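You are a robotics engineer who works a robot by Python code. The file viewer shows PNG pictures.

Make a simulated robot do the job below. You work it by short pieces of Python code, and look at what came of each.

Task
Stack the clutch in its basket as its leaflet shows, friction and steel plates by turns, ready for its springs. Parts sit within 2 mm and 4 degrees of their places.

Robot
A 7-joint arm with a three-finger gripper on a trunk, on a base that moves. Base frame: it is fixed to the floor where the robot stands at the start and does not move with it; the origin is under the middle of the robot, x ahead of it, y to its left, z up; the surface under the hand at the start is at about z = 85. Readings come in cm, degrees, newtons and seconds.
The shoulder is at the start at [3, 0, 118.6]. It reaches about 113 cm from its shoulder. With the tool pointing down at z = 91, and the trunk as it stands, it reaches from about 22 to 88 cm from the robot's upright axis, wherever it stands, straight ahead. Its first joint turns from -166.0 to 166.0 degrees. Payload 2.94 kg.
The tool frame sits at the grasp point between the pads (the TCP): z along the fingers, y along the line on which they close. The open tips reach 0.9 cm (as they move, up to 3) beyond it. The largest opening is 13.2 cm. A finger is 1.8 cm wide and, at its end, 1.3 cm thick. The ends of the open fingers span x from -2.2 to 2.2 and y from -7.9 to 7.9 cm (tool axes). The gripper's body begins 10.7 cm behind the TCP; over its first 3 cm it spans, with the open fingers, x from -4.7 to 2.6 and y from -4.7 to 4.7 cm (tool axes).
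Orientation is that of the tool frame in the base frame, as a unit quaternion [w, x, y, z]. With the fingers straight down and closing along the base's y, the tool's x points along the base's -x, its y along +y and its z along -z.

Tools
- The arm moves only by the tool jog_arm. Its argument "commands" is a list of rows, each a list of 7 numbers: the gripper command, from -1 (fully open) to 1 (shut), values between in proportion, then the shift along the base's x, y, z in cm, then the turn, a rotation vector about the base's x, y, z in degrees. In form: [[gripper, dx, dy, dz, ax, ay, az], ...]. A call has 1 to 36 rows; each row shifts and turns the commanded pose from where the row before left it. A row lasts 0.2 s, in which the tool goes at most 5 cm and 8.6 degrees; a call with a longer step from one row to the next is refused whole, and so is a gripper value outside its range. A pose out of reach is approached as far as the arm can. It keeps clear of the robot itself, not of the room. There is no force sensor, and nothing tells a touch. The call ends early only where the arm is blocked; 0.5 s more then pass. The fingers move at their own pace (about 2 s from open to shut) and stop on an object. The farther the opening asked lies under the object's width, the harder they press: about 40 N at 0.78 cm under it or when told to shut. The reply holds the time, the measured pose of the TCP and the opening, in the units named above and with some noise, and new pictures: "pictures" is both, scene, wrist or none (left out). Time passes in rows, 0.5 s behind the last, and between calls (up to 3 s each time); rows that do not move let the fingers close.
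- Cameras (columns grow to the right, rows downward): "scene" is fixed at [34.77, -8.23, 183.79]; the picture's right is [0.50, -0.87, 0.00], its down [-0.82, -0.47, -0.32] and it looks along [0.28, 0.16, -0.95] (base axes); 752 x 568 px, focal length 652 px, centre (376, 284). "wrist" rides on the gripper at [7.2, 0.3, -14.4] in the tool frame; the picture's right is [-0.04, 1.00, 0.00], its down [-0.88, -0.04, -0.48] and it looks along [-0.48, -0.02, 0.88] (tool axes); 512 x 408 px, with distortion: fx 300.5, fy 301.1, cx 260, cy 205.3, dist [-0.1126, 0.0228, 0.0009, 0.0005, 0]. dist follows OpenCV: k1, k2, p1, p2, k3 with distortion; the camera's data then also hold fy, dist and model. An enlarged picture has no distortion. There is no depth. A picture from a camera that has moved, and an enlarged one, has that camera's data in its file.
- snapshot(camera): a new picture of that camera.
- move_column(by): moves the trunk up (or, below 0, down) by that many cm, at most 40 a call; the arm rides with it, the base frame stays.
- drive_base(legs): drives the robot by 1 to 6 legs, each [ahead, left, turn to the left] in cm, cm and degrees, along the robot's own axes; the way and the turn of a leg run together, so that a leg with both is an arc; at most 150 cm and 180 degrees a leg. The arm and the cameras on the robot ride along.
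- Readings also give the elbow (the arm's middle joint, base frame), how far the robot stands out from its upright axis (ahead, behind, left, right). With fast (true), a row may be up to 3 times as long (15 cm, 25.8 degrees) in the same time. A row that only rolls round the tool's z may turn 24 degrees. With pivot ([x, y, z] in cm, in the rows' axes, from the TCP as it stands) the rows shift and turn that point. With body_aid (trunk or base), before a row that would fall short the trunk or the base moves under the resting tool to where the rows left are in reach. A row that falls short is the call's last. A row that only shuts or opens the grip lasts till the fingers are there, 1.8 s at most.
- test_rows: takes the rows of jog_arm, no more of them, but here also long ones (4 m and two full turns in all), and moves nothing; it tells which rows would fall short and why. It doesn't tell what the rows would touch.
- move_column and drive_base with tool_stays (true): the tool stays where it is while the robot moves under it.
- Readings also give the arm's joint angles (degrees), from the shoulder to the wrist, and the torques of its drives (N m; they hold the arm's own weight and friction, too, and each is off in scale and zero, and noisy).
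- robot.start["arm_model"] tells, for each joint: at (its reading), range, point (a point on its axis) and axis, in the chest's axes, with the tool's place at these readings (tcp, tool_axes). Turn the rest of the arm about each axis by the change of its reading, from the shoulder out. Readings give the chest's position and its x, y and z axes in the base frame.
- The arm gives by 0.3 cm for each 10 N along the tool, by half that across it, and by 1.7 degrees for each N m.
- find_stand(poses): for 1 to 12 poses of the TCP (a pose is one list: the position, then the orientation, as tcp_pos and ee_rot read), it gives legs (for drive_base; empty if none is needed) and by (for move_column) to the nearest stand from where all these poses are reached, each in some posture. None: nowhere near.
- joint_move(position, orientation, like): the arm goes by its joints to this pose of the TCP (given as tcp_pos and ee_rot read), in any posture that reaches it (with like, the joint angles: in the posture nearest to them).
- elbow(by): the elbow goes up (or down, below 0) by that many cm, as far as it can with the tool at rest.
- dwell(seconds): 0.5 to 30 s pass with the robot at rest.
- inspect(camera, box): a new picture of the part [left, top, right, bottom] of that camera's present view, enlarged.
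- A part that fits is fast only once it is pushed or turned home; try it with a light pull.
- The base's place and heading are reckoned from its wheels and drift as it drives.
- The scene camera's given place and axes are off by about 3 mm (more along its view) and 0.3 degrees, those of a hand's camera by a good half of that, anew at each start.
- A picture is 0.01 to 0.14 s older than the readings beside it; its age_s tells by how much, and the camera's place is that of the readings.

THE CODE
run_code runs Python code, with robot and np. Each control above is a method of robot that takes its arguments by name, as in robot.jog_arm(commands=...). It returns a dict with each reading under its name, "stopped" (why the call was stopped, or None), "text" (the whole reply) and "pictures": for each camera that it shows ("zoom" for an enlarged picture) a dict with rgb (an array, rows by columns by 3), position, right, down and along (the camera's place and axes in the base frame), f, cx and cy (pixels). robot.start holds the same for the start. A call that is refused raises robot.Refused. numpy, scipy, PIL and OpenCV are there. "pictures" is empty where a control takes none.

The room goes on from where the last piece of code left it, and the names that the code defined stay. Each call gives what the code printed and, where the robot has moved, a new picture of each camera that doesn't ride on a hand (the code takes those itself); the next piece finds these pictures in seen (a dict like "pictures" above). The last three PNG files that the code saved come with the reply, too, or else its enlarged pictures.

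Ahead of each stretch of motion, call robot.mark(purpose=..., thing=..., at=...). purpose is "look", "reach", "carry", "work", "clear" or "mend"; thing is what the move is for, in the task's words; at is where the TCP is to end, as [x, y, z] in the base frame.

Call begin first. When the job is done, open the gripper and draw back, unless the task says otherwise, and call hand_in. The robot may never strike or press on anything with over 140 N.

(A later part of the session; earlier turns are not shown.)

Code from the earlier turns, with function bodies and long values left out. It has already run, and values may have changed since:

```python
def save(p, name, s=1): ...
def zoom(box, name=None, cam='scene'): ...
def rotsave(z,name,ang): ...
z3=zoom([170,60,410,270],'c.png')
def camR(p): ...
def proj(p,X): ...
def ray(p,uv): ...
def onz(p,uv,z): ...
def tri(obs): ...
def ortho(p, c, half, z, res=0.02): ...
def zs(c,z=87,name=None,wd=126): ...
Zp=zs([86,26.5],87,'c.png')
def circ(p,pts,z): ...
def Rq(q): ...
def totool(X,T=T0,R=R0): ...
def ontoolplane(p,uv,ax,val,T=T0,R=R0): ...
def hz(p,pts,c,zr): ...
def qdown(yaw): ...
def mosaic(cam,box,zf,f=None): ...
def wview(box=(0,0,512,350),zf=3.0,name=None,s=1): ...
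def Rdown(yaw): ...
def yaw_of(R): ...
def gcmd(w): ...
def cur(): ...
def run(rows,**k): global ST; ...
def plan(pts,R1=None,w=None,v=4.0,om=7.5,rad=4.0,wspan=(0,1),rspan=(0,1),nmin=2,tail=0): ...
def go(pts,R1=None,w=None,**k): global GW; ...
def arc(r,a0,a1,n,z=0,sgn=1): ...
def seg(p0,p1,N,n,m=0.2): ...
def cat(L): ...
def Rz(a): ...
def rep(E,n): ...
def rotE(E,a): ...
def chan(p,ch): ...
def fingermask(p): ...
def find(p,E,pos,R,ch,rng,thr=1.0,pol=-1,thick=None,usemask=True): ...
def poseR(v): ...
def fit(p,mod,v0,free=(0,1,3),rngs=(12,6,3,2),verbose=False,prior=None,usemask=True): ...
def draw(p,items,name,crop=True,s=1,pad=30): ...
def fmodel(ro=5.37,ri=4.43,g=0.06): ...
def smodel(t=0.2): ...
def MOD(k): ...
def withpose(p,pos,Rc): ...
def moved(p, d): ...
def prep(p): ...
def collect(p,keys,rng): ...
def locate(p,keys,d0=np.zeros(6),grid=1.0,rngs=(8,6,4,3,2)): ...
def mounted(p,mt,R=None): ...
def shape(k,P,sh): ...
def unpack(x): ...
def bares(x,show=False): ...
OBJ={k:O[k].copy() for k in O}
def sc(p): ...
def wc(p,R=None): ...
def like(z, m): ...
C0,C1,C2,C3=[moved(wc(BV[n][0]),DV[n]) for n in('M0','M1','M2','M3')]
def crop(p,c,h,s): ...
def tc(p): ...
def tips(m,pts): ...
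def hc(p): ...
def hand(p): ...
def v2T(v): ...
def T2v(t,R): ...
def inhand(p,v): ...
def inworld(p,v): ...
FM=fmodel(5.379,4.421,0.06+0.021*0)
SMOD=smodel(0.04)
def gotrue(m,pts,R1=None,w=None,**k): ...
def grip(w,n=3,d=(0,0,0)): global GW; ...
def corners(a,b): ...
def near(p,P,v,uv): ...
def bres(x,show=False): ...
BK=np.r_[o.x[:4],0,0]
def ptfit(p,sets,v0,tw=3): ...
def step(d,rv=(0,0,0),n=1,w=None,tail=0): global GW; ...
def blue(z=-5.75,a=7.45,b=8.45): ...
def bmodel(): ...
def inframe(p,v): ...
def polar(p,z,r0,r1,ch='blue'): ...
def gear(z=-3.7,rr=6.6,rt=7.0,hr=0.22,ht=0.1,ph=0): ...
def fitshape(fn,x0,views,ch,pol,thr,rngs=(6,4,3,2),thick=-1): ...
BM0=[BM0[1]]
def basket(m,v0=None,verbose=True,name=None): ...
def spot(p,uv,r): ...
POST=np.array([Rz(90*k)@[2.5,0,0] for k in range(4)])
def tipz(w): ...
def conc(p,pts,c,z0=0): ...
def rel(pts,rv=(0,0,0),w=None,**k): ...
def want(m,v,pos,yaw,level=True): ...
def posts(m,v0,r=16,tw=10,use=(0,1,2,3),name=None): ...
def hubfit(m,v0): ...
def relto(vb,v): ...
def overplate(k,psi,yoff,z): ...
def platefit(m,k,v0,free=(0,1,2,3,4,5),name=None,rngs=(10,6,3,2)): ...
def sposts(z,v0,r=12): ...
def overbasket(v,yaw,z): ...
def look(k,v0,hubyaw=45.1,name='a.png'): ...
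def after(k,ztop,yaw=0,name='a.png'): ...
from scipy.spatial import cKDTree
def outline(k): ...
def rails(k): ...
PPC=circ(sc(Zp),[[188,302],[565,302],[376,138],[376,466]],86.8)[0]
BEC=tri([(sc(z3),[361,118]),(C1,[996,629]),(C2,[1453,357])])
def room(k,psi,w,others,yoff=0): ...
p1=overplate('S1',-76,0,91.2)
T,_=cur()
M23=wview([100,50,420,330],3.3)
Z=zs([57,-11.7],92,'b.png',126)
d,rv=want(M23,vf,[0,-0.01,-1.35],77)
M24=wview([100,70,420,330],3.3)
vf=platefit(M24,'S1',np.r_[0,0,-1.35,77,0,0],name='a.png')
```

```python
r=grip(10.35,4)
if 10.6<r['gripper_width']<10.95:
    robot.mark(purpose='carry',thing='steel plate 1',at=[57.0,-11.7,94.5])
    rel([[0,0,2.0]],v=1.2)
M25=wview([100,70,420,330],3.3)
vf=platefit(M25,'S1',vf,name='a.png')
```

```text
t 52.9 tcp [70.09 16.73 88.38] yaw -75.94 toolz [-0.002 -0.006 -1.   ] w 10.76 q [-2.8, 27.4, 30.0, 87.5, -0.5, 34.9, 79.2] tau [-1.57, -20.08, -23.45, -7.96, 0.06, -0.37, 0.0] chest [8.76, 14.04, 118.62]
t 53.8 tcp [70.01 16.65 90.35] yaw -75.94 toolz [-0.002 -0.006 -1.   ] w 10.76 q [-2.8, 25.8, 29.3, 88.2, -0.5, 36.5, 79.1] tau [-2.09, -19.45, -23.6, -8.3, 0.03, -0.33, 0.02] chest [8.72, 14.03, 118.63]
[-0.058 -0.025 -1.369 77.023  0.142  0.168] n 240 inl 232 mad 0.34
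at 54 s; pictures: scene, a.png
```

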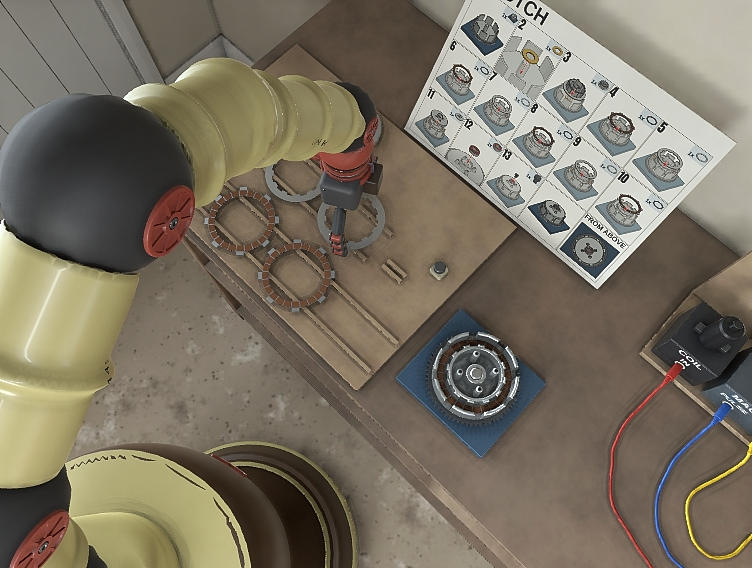

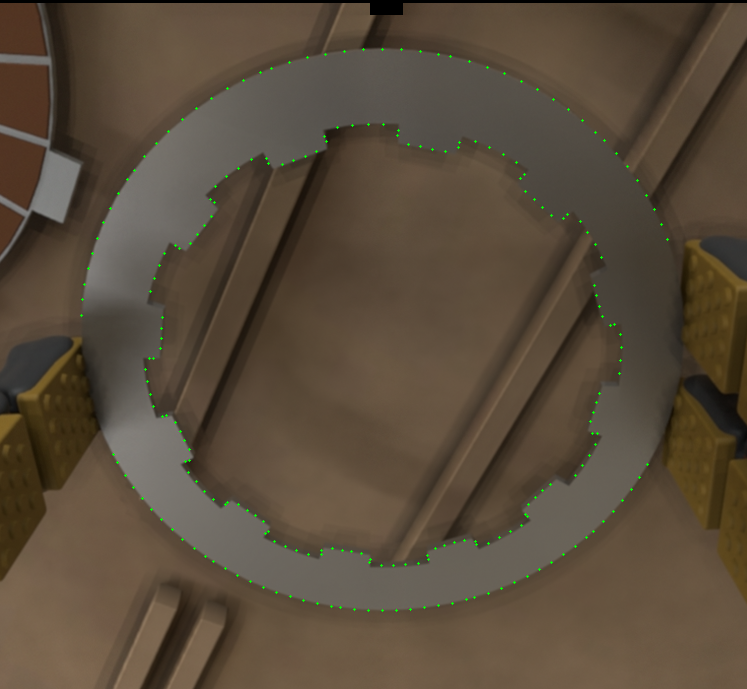

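```python
VH=vf.copy()
pb,psi=overbasket(vf,1.63,95.1);T,_=cur()
go([[T[0]-0.5,T[1]-1,97.4],[pb[0],pb[1],97.4],pb],Rdown(psi),v=3.5,rad=3)
def looks(v0,name='a.png',hubyaw=45.1):
    m=wview([80,20,440,330],3.0);vb=basket(m);H=hc(m)
    md=[dict(E=SMOD[0]['E'],ch='lum',pol=0,thr=1.0,thick=0.04)]
    v,E=fit(H,md,v0,free=(0,1,2,3,4,5),rngs=(3,2,2),verbose=True)
    t,R=v2T(vb);vp=posts(m,T2v(t+R@[0,0,1.5],R@Rz(hubyaw)),tw=10,r=8)
    print('basket world',inworld(m,vb));h=relto(vb,vp);print('hub in basket',h)
    for nm,u in(('before',v0),('now',v)):
        x=relto(vb,u);print('plate in basket',nm,x,'yaw to hub %.2f'%((x[3]-h[3]+15)%30-15))
    draw(H,[(BM0[0]['E'][0],vb,(0,255,0)),(E[0],v,(0,255,255)),(POST,vp,(255,0,0))],name,s=1.4,crop=False)
    return m,vb,v,vp
M26,vb,vf,vp=looks(VH)
```

```text
t 57.7 tcp [ 57.05 -11.7   95.1 ] yaw -75.46 toolz [-0.003  0.002 -1.   ] w 10.76 q [29.3, 15.2, 29.6, 99.2, 0.2, 35.9, 45.9] tau [-0.83, -16.65, -22.01, -7.92, 0.23, -0.45, -0.05] chest [8.53, 13.71, 118.45]
[ 0.024 -0.136 -2.662 61.879 -0.048  0.194] n 216 inl 185 mad 0.32
[-0.057 -0.026 -1.364 77.003  0.155  0.236] n 238 inl 215 mad 0.36
posts [  0.029  -0.16   -1.191 106.957  -0.048   0.189] err 0.13
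basket world [ 56.889 -11.783  92.383 -13.52    0.435   0.195]
hub in basket [-0.022 -0.012  1.471 45.079 -0.005 -0.002]
plate in basket before [ 0.056  0.128  1.293 15.144  0.067 -0.18 ] yaw to hub 0.07
plate in basket now [ 0.056  0.127  1.298 15.124  0.133 -0.159] yaw to hub 0.05
at 58 s; pictures: scene, a.png
```

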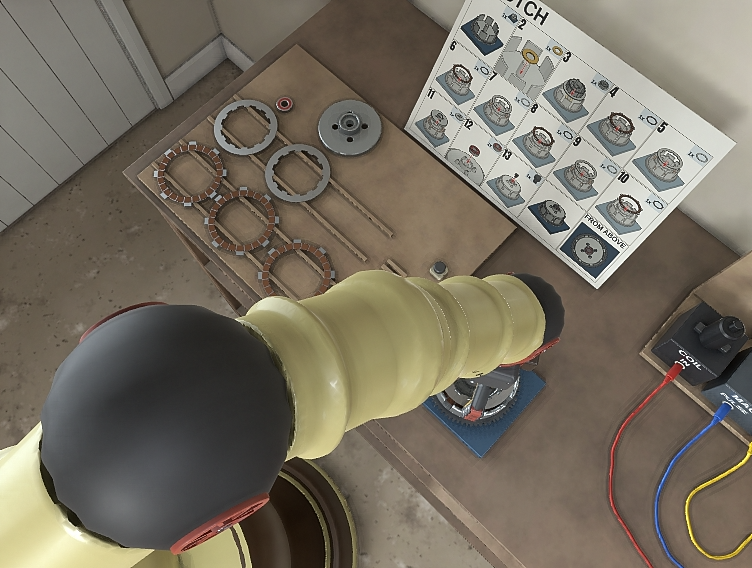

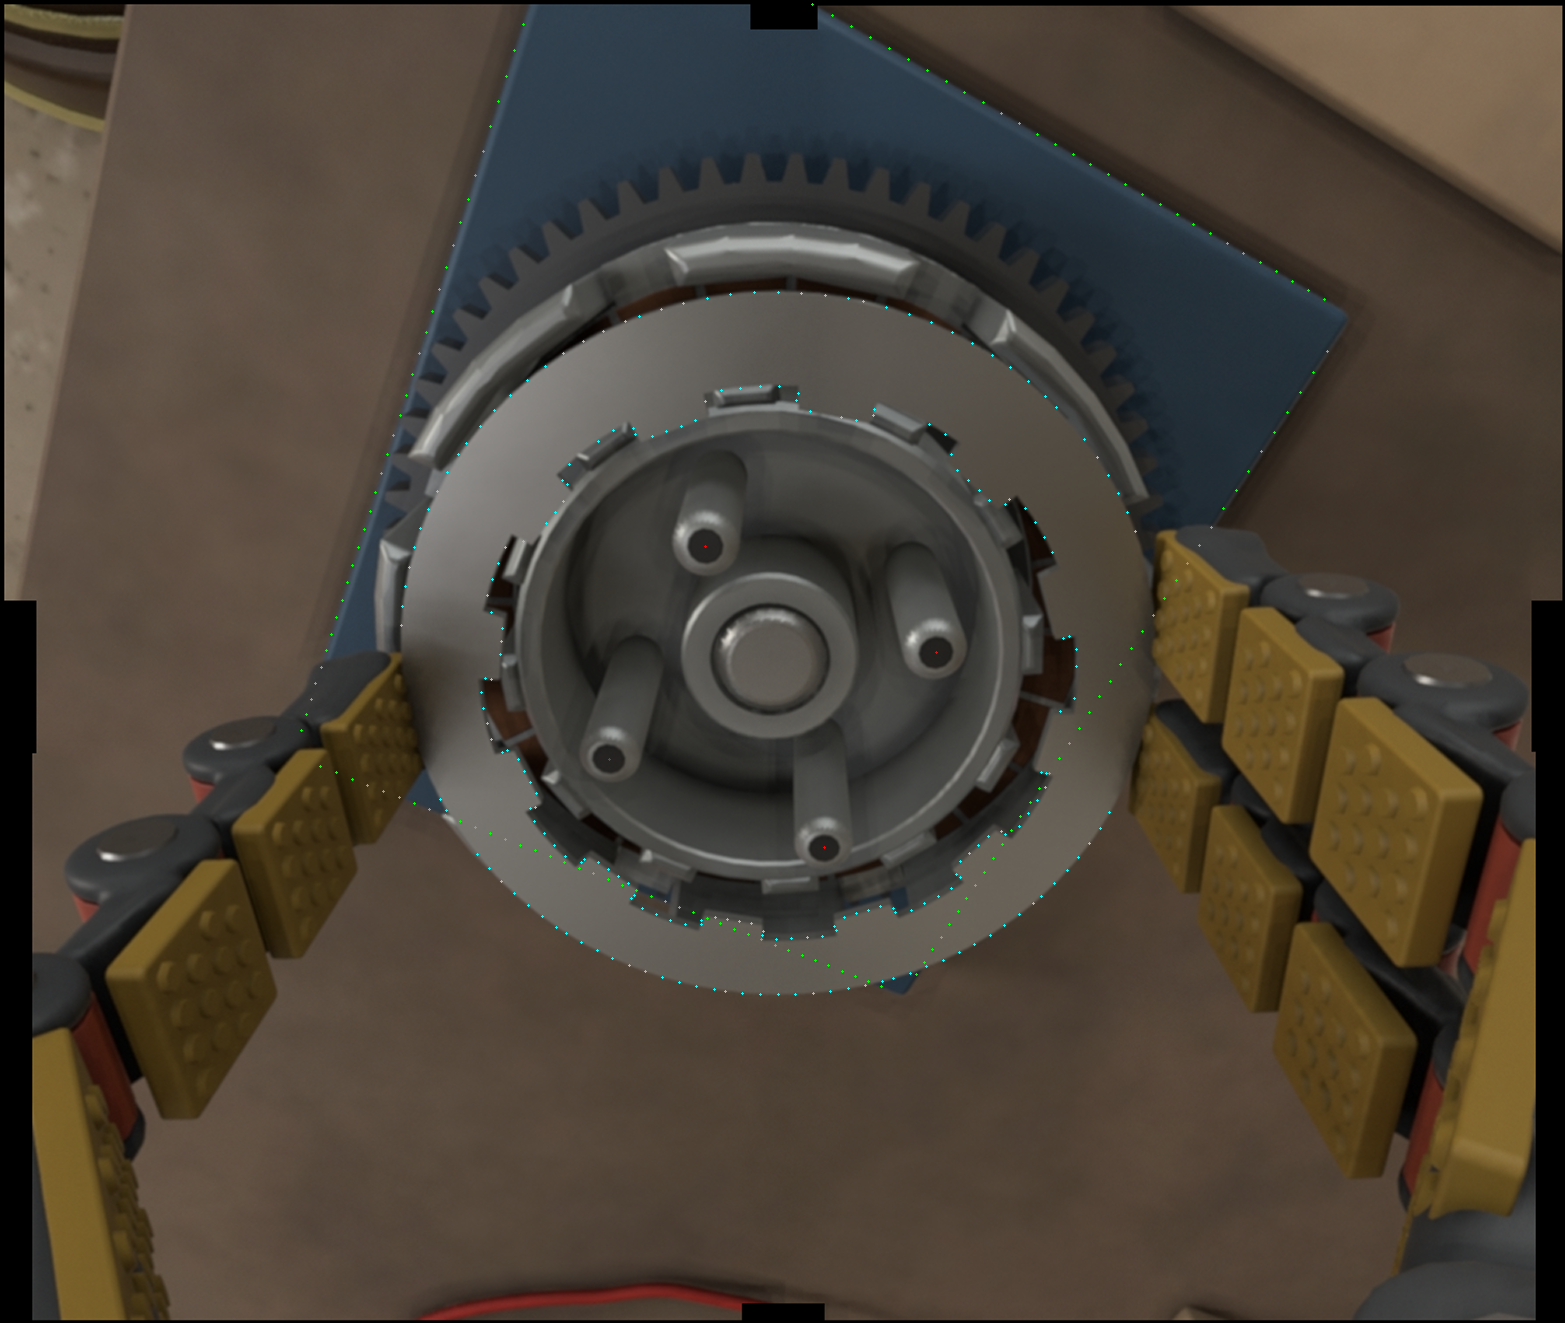

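```python
def settle(vb,vf,target,ztop,dyaw):
    x=relto(vb,vf);c=Rz(-13.5)@[target[0]-x[0],target[1]-x[1],ztop-x[2]];print('step',c,dyaw)
    step(c,[0,0,dyaw],n=2)
settle(vb,vf,(-0.02,-0.01),0.78,0)
M27,vb,vf,vp=looks(vf)
```

```text
step [-0.106 -0.115 -0.518] 0
t 58.6 tcp [ 56.9  -11.8   94.46] yaw -75.46 toolz [-0.002  0.004 -1.   ] w 10.76 q [29.5, 15.6, 29.9, 99.1, 0.2, 35.4, 45.7] tau [-2.23, -16.4, -22.47, -8.35, 0.06, -0.23, 0.01] chest [8.52, 13.7, 118.45]
[-0.069  0.036 -2.102 61.892 -0.044  0.129] n 232 inl 195 mad 0.29
[-0.057 -0.026 -1.354 77.048  0.258  0.393] n 240 inl 215 mad 0.47
posts [ -0.067   0.012  -0.634 106.993  -0.043   0.124] err 0.13
basket world [ 56.941 -11.718  92.424 -13.524   0.357   0.246]
hub in basket [-0.023 -0.011  1.468 45.101 -0.004 -0.003]
plate in basket before [-0.05  -0.038  0.738 15.111  0.188 -0.126] yaw to hub 0.01
plate in basket now [-0.051 -0.038  0.748 15.156  0.375 -0.142] yaw to hub 0.06
at 59 s; pictures: scene, a.png
```

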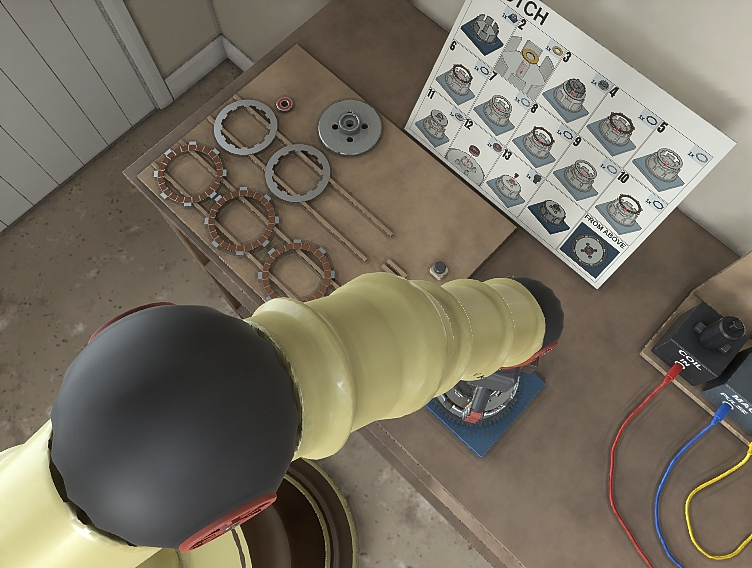

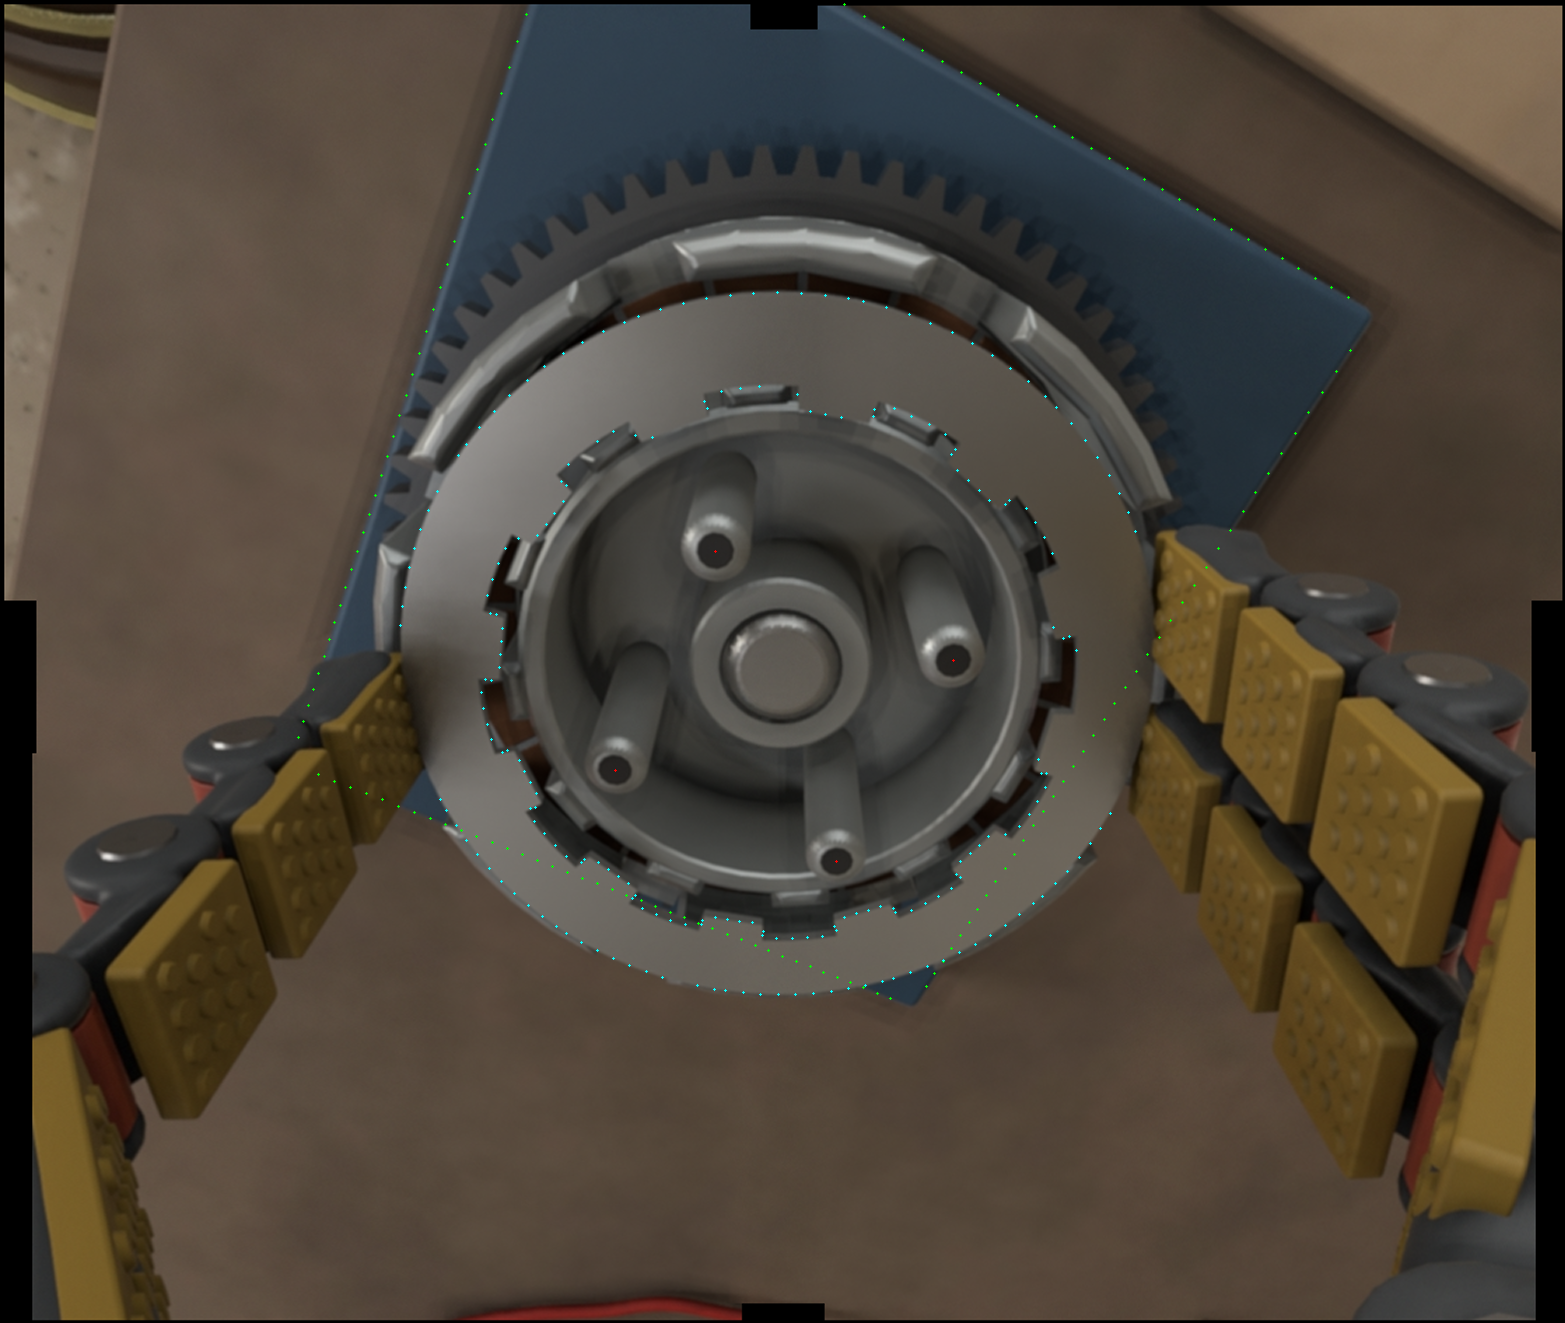

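```python
robot.mark(purpose='clear',thing='steel plate 1',at=list(map(float,cur()[0])))
grip(12.1,4)
SL=[dict(E=SMOD[0]['E'],ch='lum',pol=0,thr=1.0,thick=0.04)]
def after(k,ztop,yaw=0,name='a.png'):
    m=wview([100,40,420,320],3.3);vb=basket(m);H=hc(m);t,R=v2T(vb)
    vp=posts(m,T2v(t+R@[0,0,1.5],R@Rz(45.1)),tw=10,r=10);h=relto(vb,vp);print('hub in basket',h)
    v0=T2v(t+R@[0,0,ztop],R@Rz(0 if k[0]=='F' else h[3]));v,E=fit(H,FM if k[0]=='F' else SL,v0,free=(0,1,2,3,4,5),rngs=(5,3,2,2) if k[0]=='F' else (3,2,2),verbose=True,prior=np.r_[0,0,0,0,1,1])
    if v is not None: print('in basket',relto(vb,v));draw(H,[(E[0],v,(0,255,255))],name,s=1.4,crop=False)
    else: save(m,name,1.4)
    return m
M28=after('S1',-1.97)
```

```text
t 59.9 tcp [ 57.01 -11.77  94.43] yaw -75.53 toolz [ 0.006  0.008 -1.   ] w 12.03 q [29.7, 15.6, 30.0, 99.1, 1.0, 35.1, 44.9] tau [-1.67, -16.27, -21.83, -8.06, 0.14, -0.37, 0.02] chest [8.52, 13.7, 118.45]
[-0.086 -0.023 -2.046 61.9   -0.454 -0.048] n 268 inl 228 mad 0.38
posts [ -0.091  -0.037  -0.562 107.004  -0.456  -0.059] err 0.23
hub in basket [-0.024 -0.009  1.483 45.104 -0.011 -0.004]
[ -0.08   -0.105  -4.041 106.058  -0.218  -0.383] n 196 inl 152 mad 0.56
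in basket [-0.056 -0.035 -1.996 44.156 -0.184 -0.366]
at 60 s; pictures: scene, a.png
```

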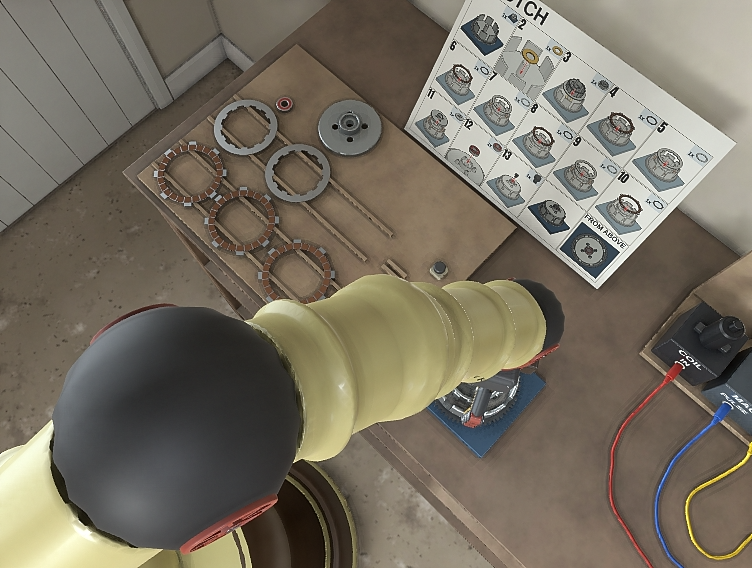

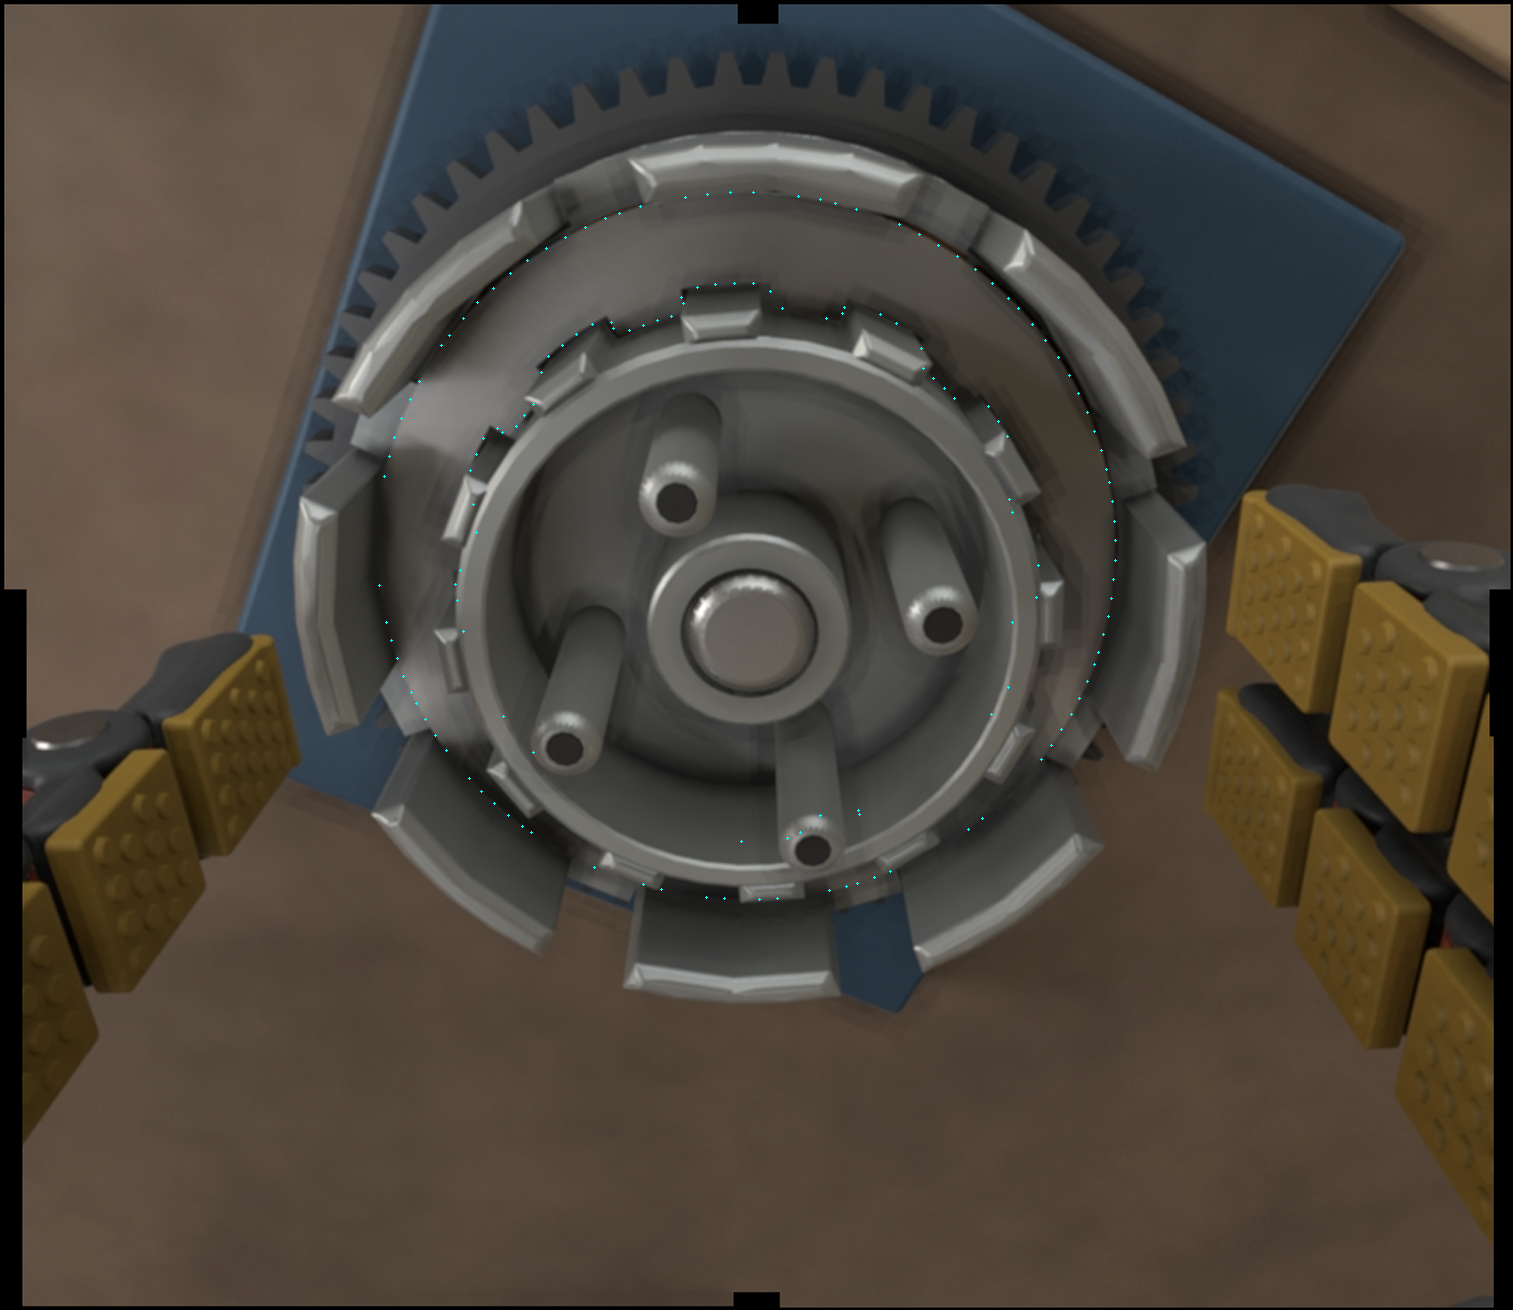

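```python
def fetch(k,thing,psi,w=None):
    F=k[0]=='F';yoff=-0.2 if F else -0.02;zt=-1.21 if F else -1.35
    p1=overplate(k,psi,yoff,91.2)
    robot.mark(purpose='reach',thing=thing,at=[p1[0],p1[1],88.3])
    T,_=cur();u=(p1-T)*[1,1,0];u/=np.linalg.norm(u)
    go([[T[0],T[1],97.6],[p1[0]-3*u[0],p1[1]-3*u[1],96],p1],Rdown(psi),w=w,rad=3,rspan=(0.1,0.95),wspan=(0.1,1))
    m=wview([100,50,420,330],3.3)
    v=platefit(m,k,inhand(m,OBJ[k]));print(inworld(m,v),OBJ[k])
    Z=zs([57,-11.7],92,'b.png',126);sposts(Z,np.r_[BK[:2],BK[2]+1.54,31.5,0,0])
    yaw=OBJ[k][3]-psi
    d,rv=want(m,v,[0,yoff,zt],yaw);print(d,rv)
    assert np.linalg.norm(d[:2])<0.5 and abs(d[2]+2.85)<0.5 and np.linalg.norm(rv)<1.5
    rel([d],rv,v=1.5)
    m=wview([100,70,420,330],3.3)
    v=platefit(m,k,np.r_[0,yoff,zt,yaw,0,0]);save(m,'a.png')
    return v
vf=fetch('F2','friction plate 2',-81.46)
```

```text
t 63.6 tcp [57.99 19.82 91.42] yaw -81.40 toolz [-0.003 -0.003 -1.   ] w 12.03 q [-7.1, 12.0, 34.5, 105.4, -0.2, 28.1, 88.6] tau [-1.59, -14.95, -20.76, -6.68, 0.1, -0.3, -0.02] chest [8.5, 13.99, 118.56]
[ 0.017 -0.002 -4.233 67.42   0.228  0.024] n 384 inl 382 mad 0.36
[ 57.831  19.731  87.106 -13.981  -0.119   0.025] [ 57.875  19.761  87.058 -13.958   0.001   0.041]
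scene posts [ 56.891 -11.721  31.607] 0.16
[ 0.181  0.002 -3.023] [ 0.058 -0.222 -0.082]
t 64.9 tcp [58.29 19.68 88.33] yaw -81.40 toolz [-0.002 -0.006 -1.   ] w 12.03 q [-7.1, 15.1, 36.0, 103.8, -0.3, 25.1, 88.7] tau [-1.75, -15.58, -20.57, -5.93, 0.19, -0.52, -0.11] chest [8.52, 14.0, 118.55]
[-0.01  -0.252 -1.173 67.395  0.235  0.031] n 384 inl 359 mad 0.33
at 65 s; pictures: scene, b.png, a.png
```

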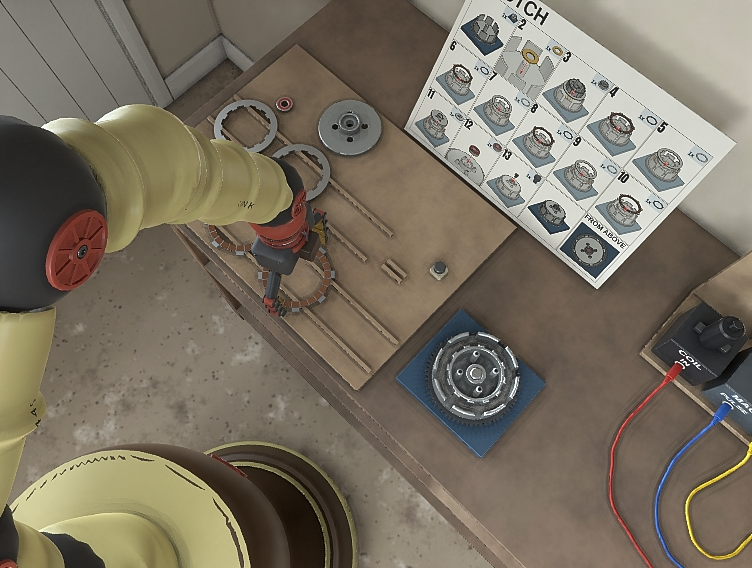

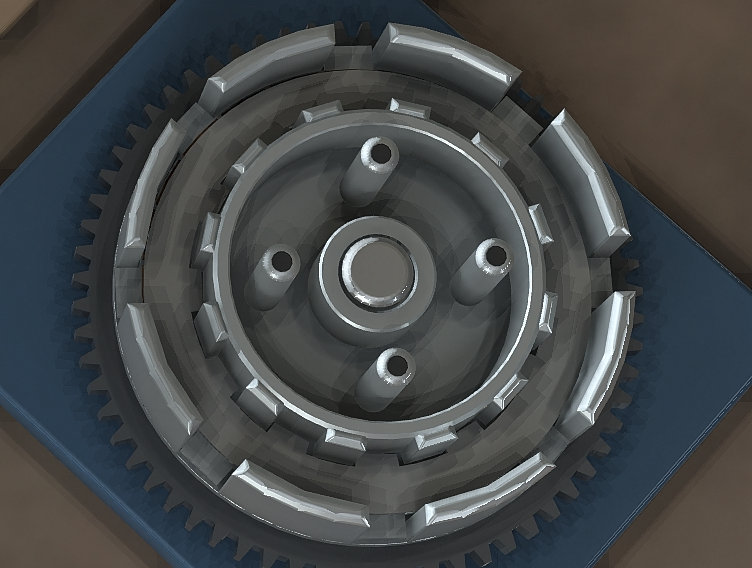

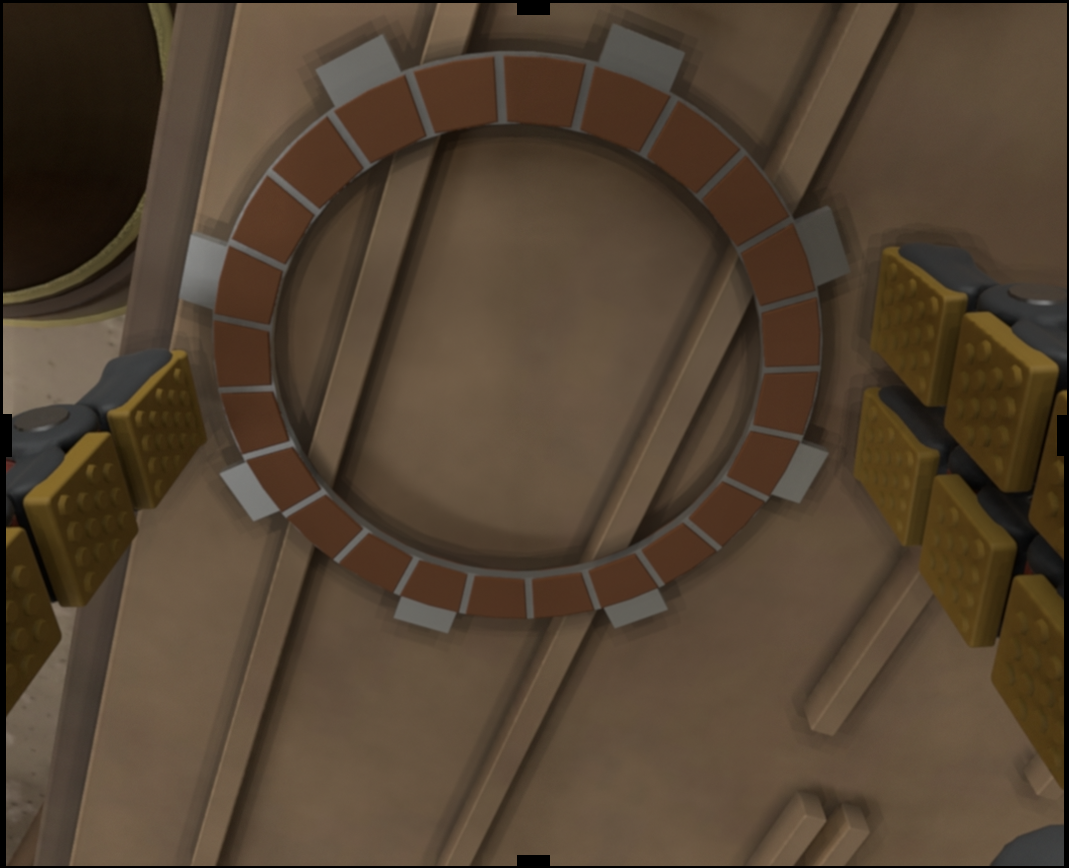

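```python
def bring(k,thing,v,yaw,psi=None):
    F=k[0]=='F';r=grip(10.75 if F else 10.35,4)
    m=wview([100,70,420,330],3.3);v=platefit(m,k,v)
    assert abs(r['gripper_width']-(11.17 if F else 10.77))<0.12 and abs(v[2]-(-1.22 if F else -1.36))<0.13 and abs(v[0])<0.2
    pb,psi=overbasket(v,yaw,95.0 if F else 95.1);T,_=cur();u=(pb-T)*[1,1,0];u/=np.linalg.norm(u)
    robot.mark(purpose='carry',thing=thing,at=[pb[0],pb[1],94.4])
    go([[T[0],T[1],97.4],[pb[0],pb[1],97.4],pb],Rdown(psi),v=3.5,rad=4,rspan=(0.1,0.9))
    return v
VH=bring('F2','friction plate 2',vf,-13.52)
m,vb,vf,vp=look('F2',VH)
```

```text
t 66.5 tcp [58.11 19.65 88.33] yaw -81.40 toolz [ 0.    -0.003 -1.   ] w 11.15 q [-7.1, 14.9, 36.1, 103.9, -0.4, 24.9, 88.7] tau [-1.65, -15.07, -19.53, -5.66, 0.25, -0.8, -0.12] chest [8.5, 13.99, 118.56]
[-0.105 -0.218 -1.231 67.482  0.205  0.081] n 374 inl 351 mad 0.38
t 70.5 tcp [ 57.33 -11.74  94.95] yaw -80.92 toolz [-0.     0.003 -1.   ] w 11.15 q [29.1, 15.0, 30.7, 98.1, 0.4, 36.2, 51.4] tau [-1.11, -16.58, -21.77, -7.99, 0.24, -0.31, -0.12] chest [8.48, 13.83, 118.53]
[ 0.035 -0.418 -2.504 67.328 -0.05   0.044] n 235 inl 174 mad 0.44
[-0.102 -0.215 -1.235 67.481  0.21   0.1  ] n 374 inl 360 mad 0.30
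posts [  0.041  -0.438  -1.04  112.399  -0.049   0.039] err 0.14
basket world [ 56.806 -11.731  92.402 -13.457   0.223   0.072]
plate in basket [ 0.133  0.206  1.269  0.153  0.152 -0.219]
hub in basket [-0.018 -0.012  1.464 45.071 -0.004 -0.003]
at 70 s; pictures: scene, a.png
```

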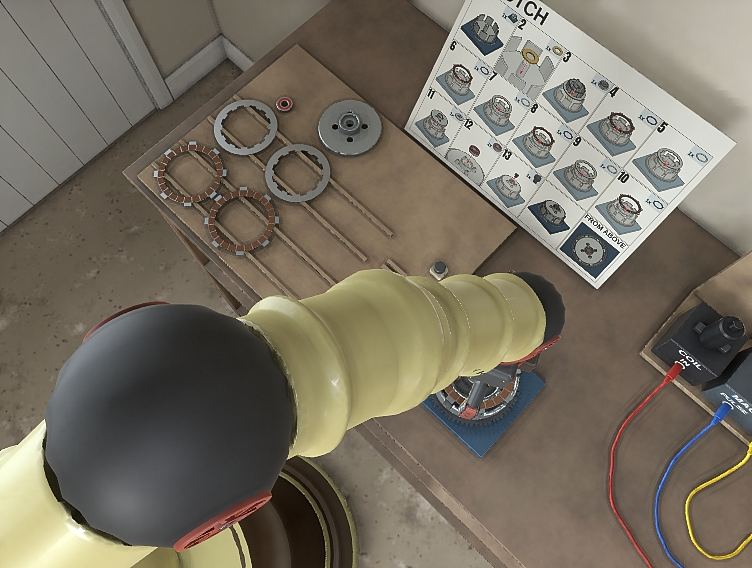

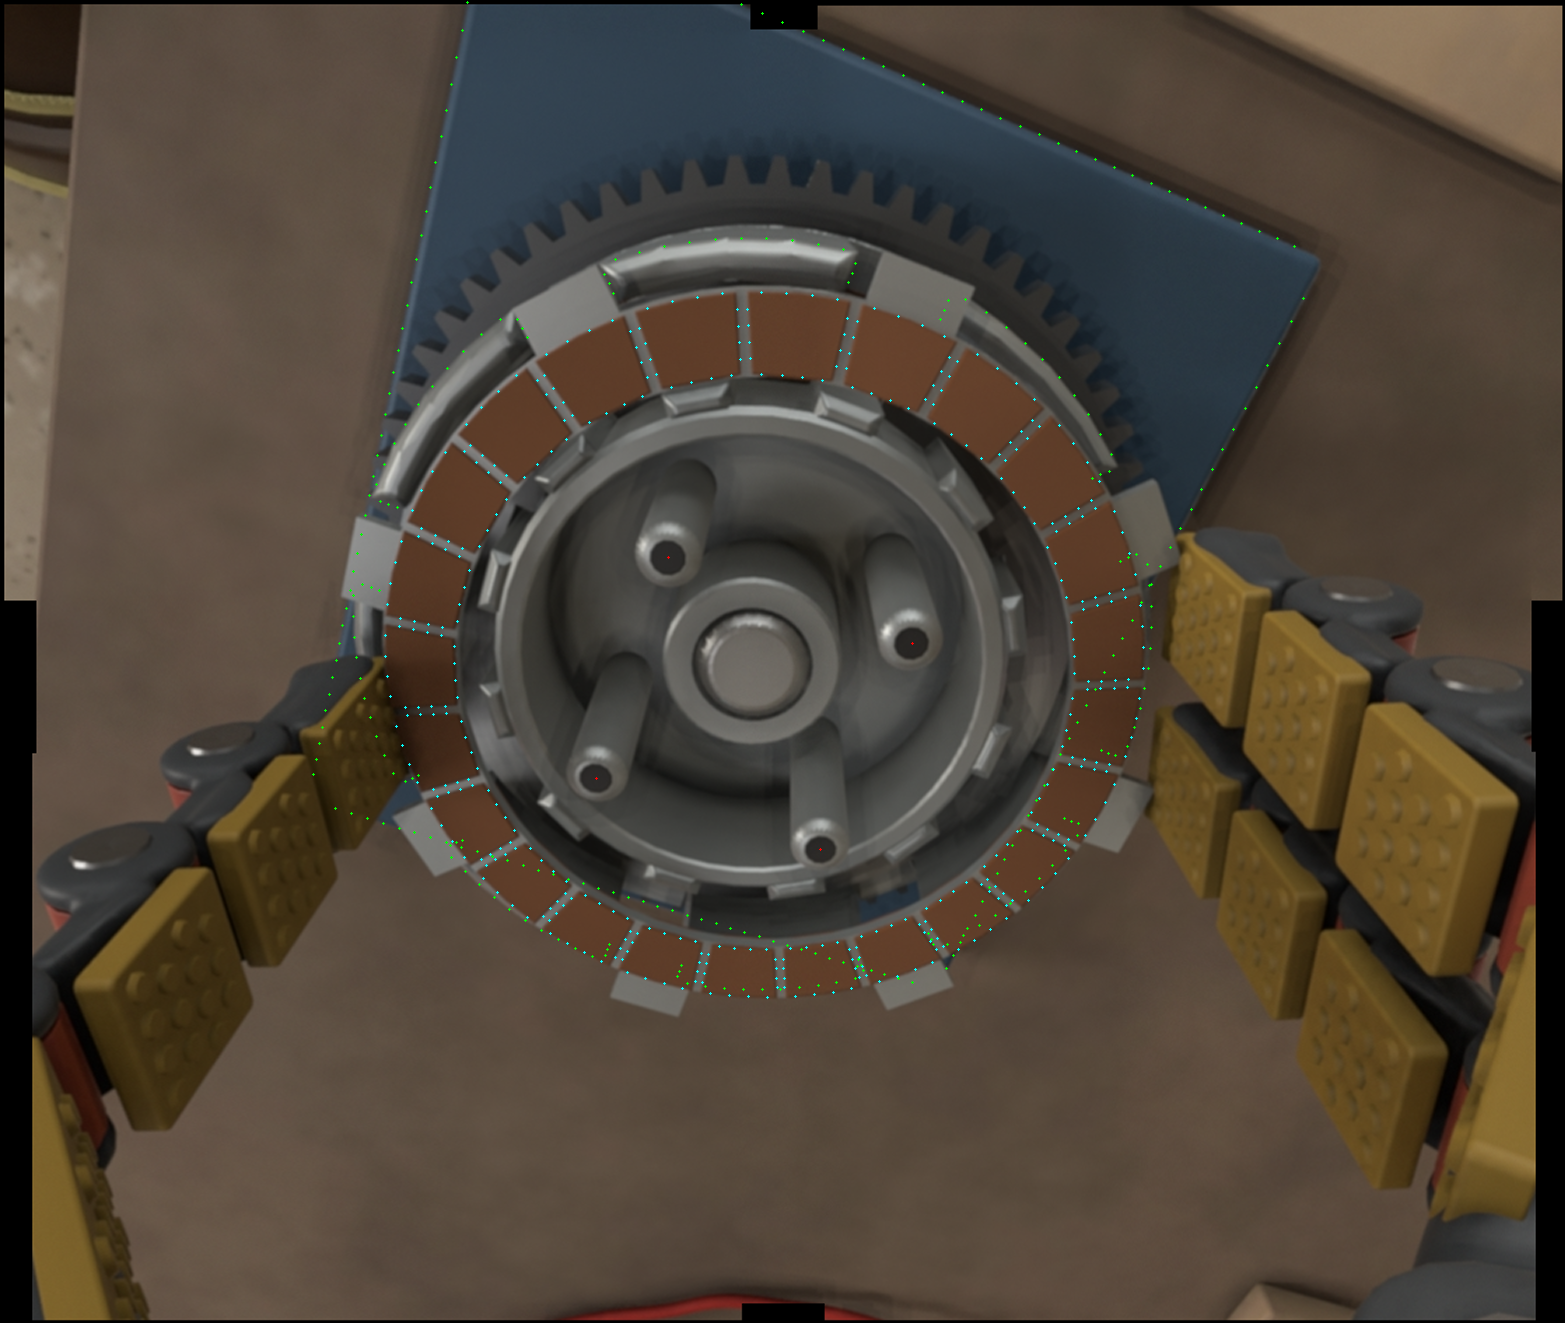

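```python
def settle(vb,vf,target,ztop,dyaw,gain=0.88):
    x=relto(vb,vf);c=Rz(-13.5)@[gain*(target[0]-x[0]),gain*(target[1]-x[1]),ztop-x[2]];print('step',c,dyaw)
    step(c,[0,0,dyaw],n=2)
settle(vb,vf,(-0.01,0),0.8,0)
m,vb,vf,vp=look('F2',vf,name='x.png')
import os; os.remove('x.png')
```

```text
step [-0.164 -0.147 -0.469] 0
t 71.9 tcp [ 57.14 -11.74  94.56] yaw -80.92 toolz [-0.     0.003 -1.   ] w 11.15 q [29.4, 15.1, 31.0, 98.2, 0.4, 35.6, 51.1] tau [-1.34, -16.11, -22.12, -7.79, 0.16, -0.17, -0.06] chest [8.48, 13.82, 118.53]
[-0.036 -0.151 -2.136 67.257 -0.181  0.126] n 258 inl 202 mad 0.45
[-0.103 -0.215 -1.233 67.503  0.284  0.16 ] n 374 inl 363 mad 0.32
posts [ -0.04   -0.178  -0.652 112.403  -0.177   0.119] err 0.20
basket world [ 56.867 -11.659  92.392 -13.593   0.429   0.258]
plate in basket [-0.088  0.038  0.903  0.247  0.211 -0.416]
hub in basket [-0.032 -0.006  1.484 45.147 -0.005 -0.007]
at 72 s; pictures: scene, 464_zoom.png, 465_zoom.png, 466_zoom.png
```

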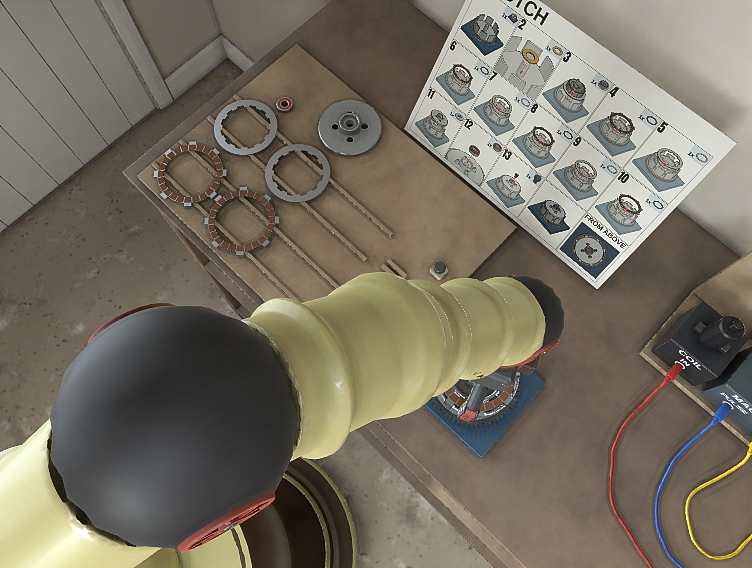

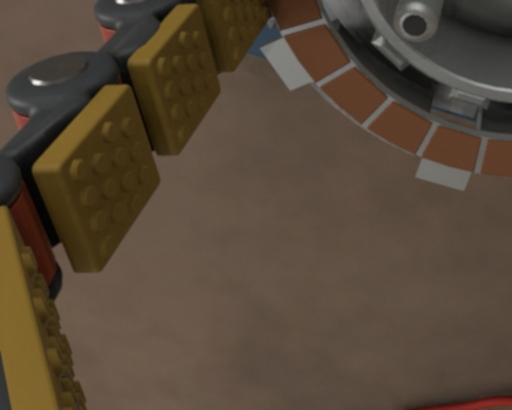

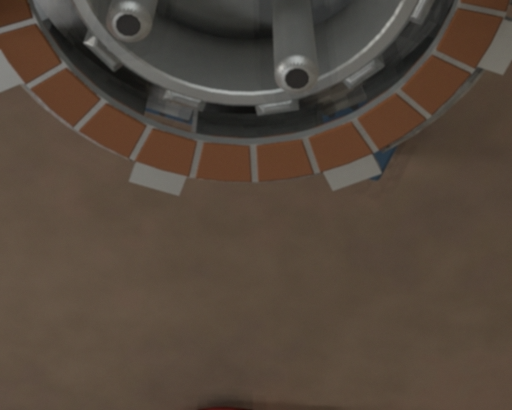

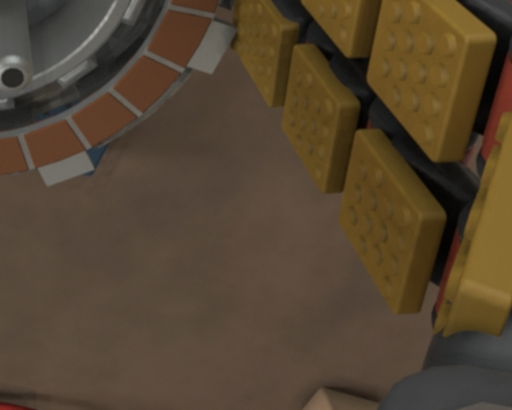

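```python
settle(vb,vf,(-0.01,0),0.79,-0.1,gain=0.7)
m,vb,vf,vp=look('F2',vf)
```

```text
step [ 0.047 -0.039 -0.113] -0.1
t 72.7 tcp [ 57.17 -11.82  94.4 ] yaw -80.92 toolz [-0.     0.003 -1.   ] w 11.15 q [29.5, 15.3, 31.0, 98.1, 0.4, 35.5, 51.0] tau [-2.2, -16.12, -22.05, -8.15, 0.05, -0.46, -0.05] chest [8.47, 13.83, 118.52]
[-0.107 -0.141 -1.961 67.287 -0.156  0.09 ] n 261 inl 201 mad 0.43
[-0.103 -0.215 -1.233 67.48   0.208  0.125] n 374 inl 359 mad 0.30
posts [ -0.107  -0.17   -0.489 112.389  -0.154   0.084] err 0.17
basket world [ 57.021 -11.884  92.301 -13.514   0.373   0.159]
plate in basket [-0.069 -0.032  0.728  0.193  0.173 -0.322]
hub in basket [-0.032 -0.011  1.472 45.102 -0.005 -0.004]
at 73 s; pictures: scene, a.png
```

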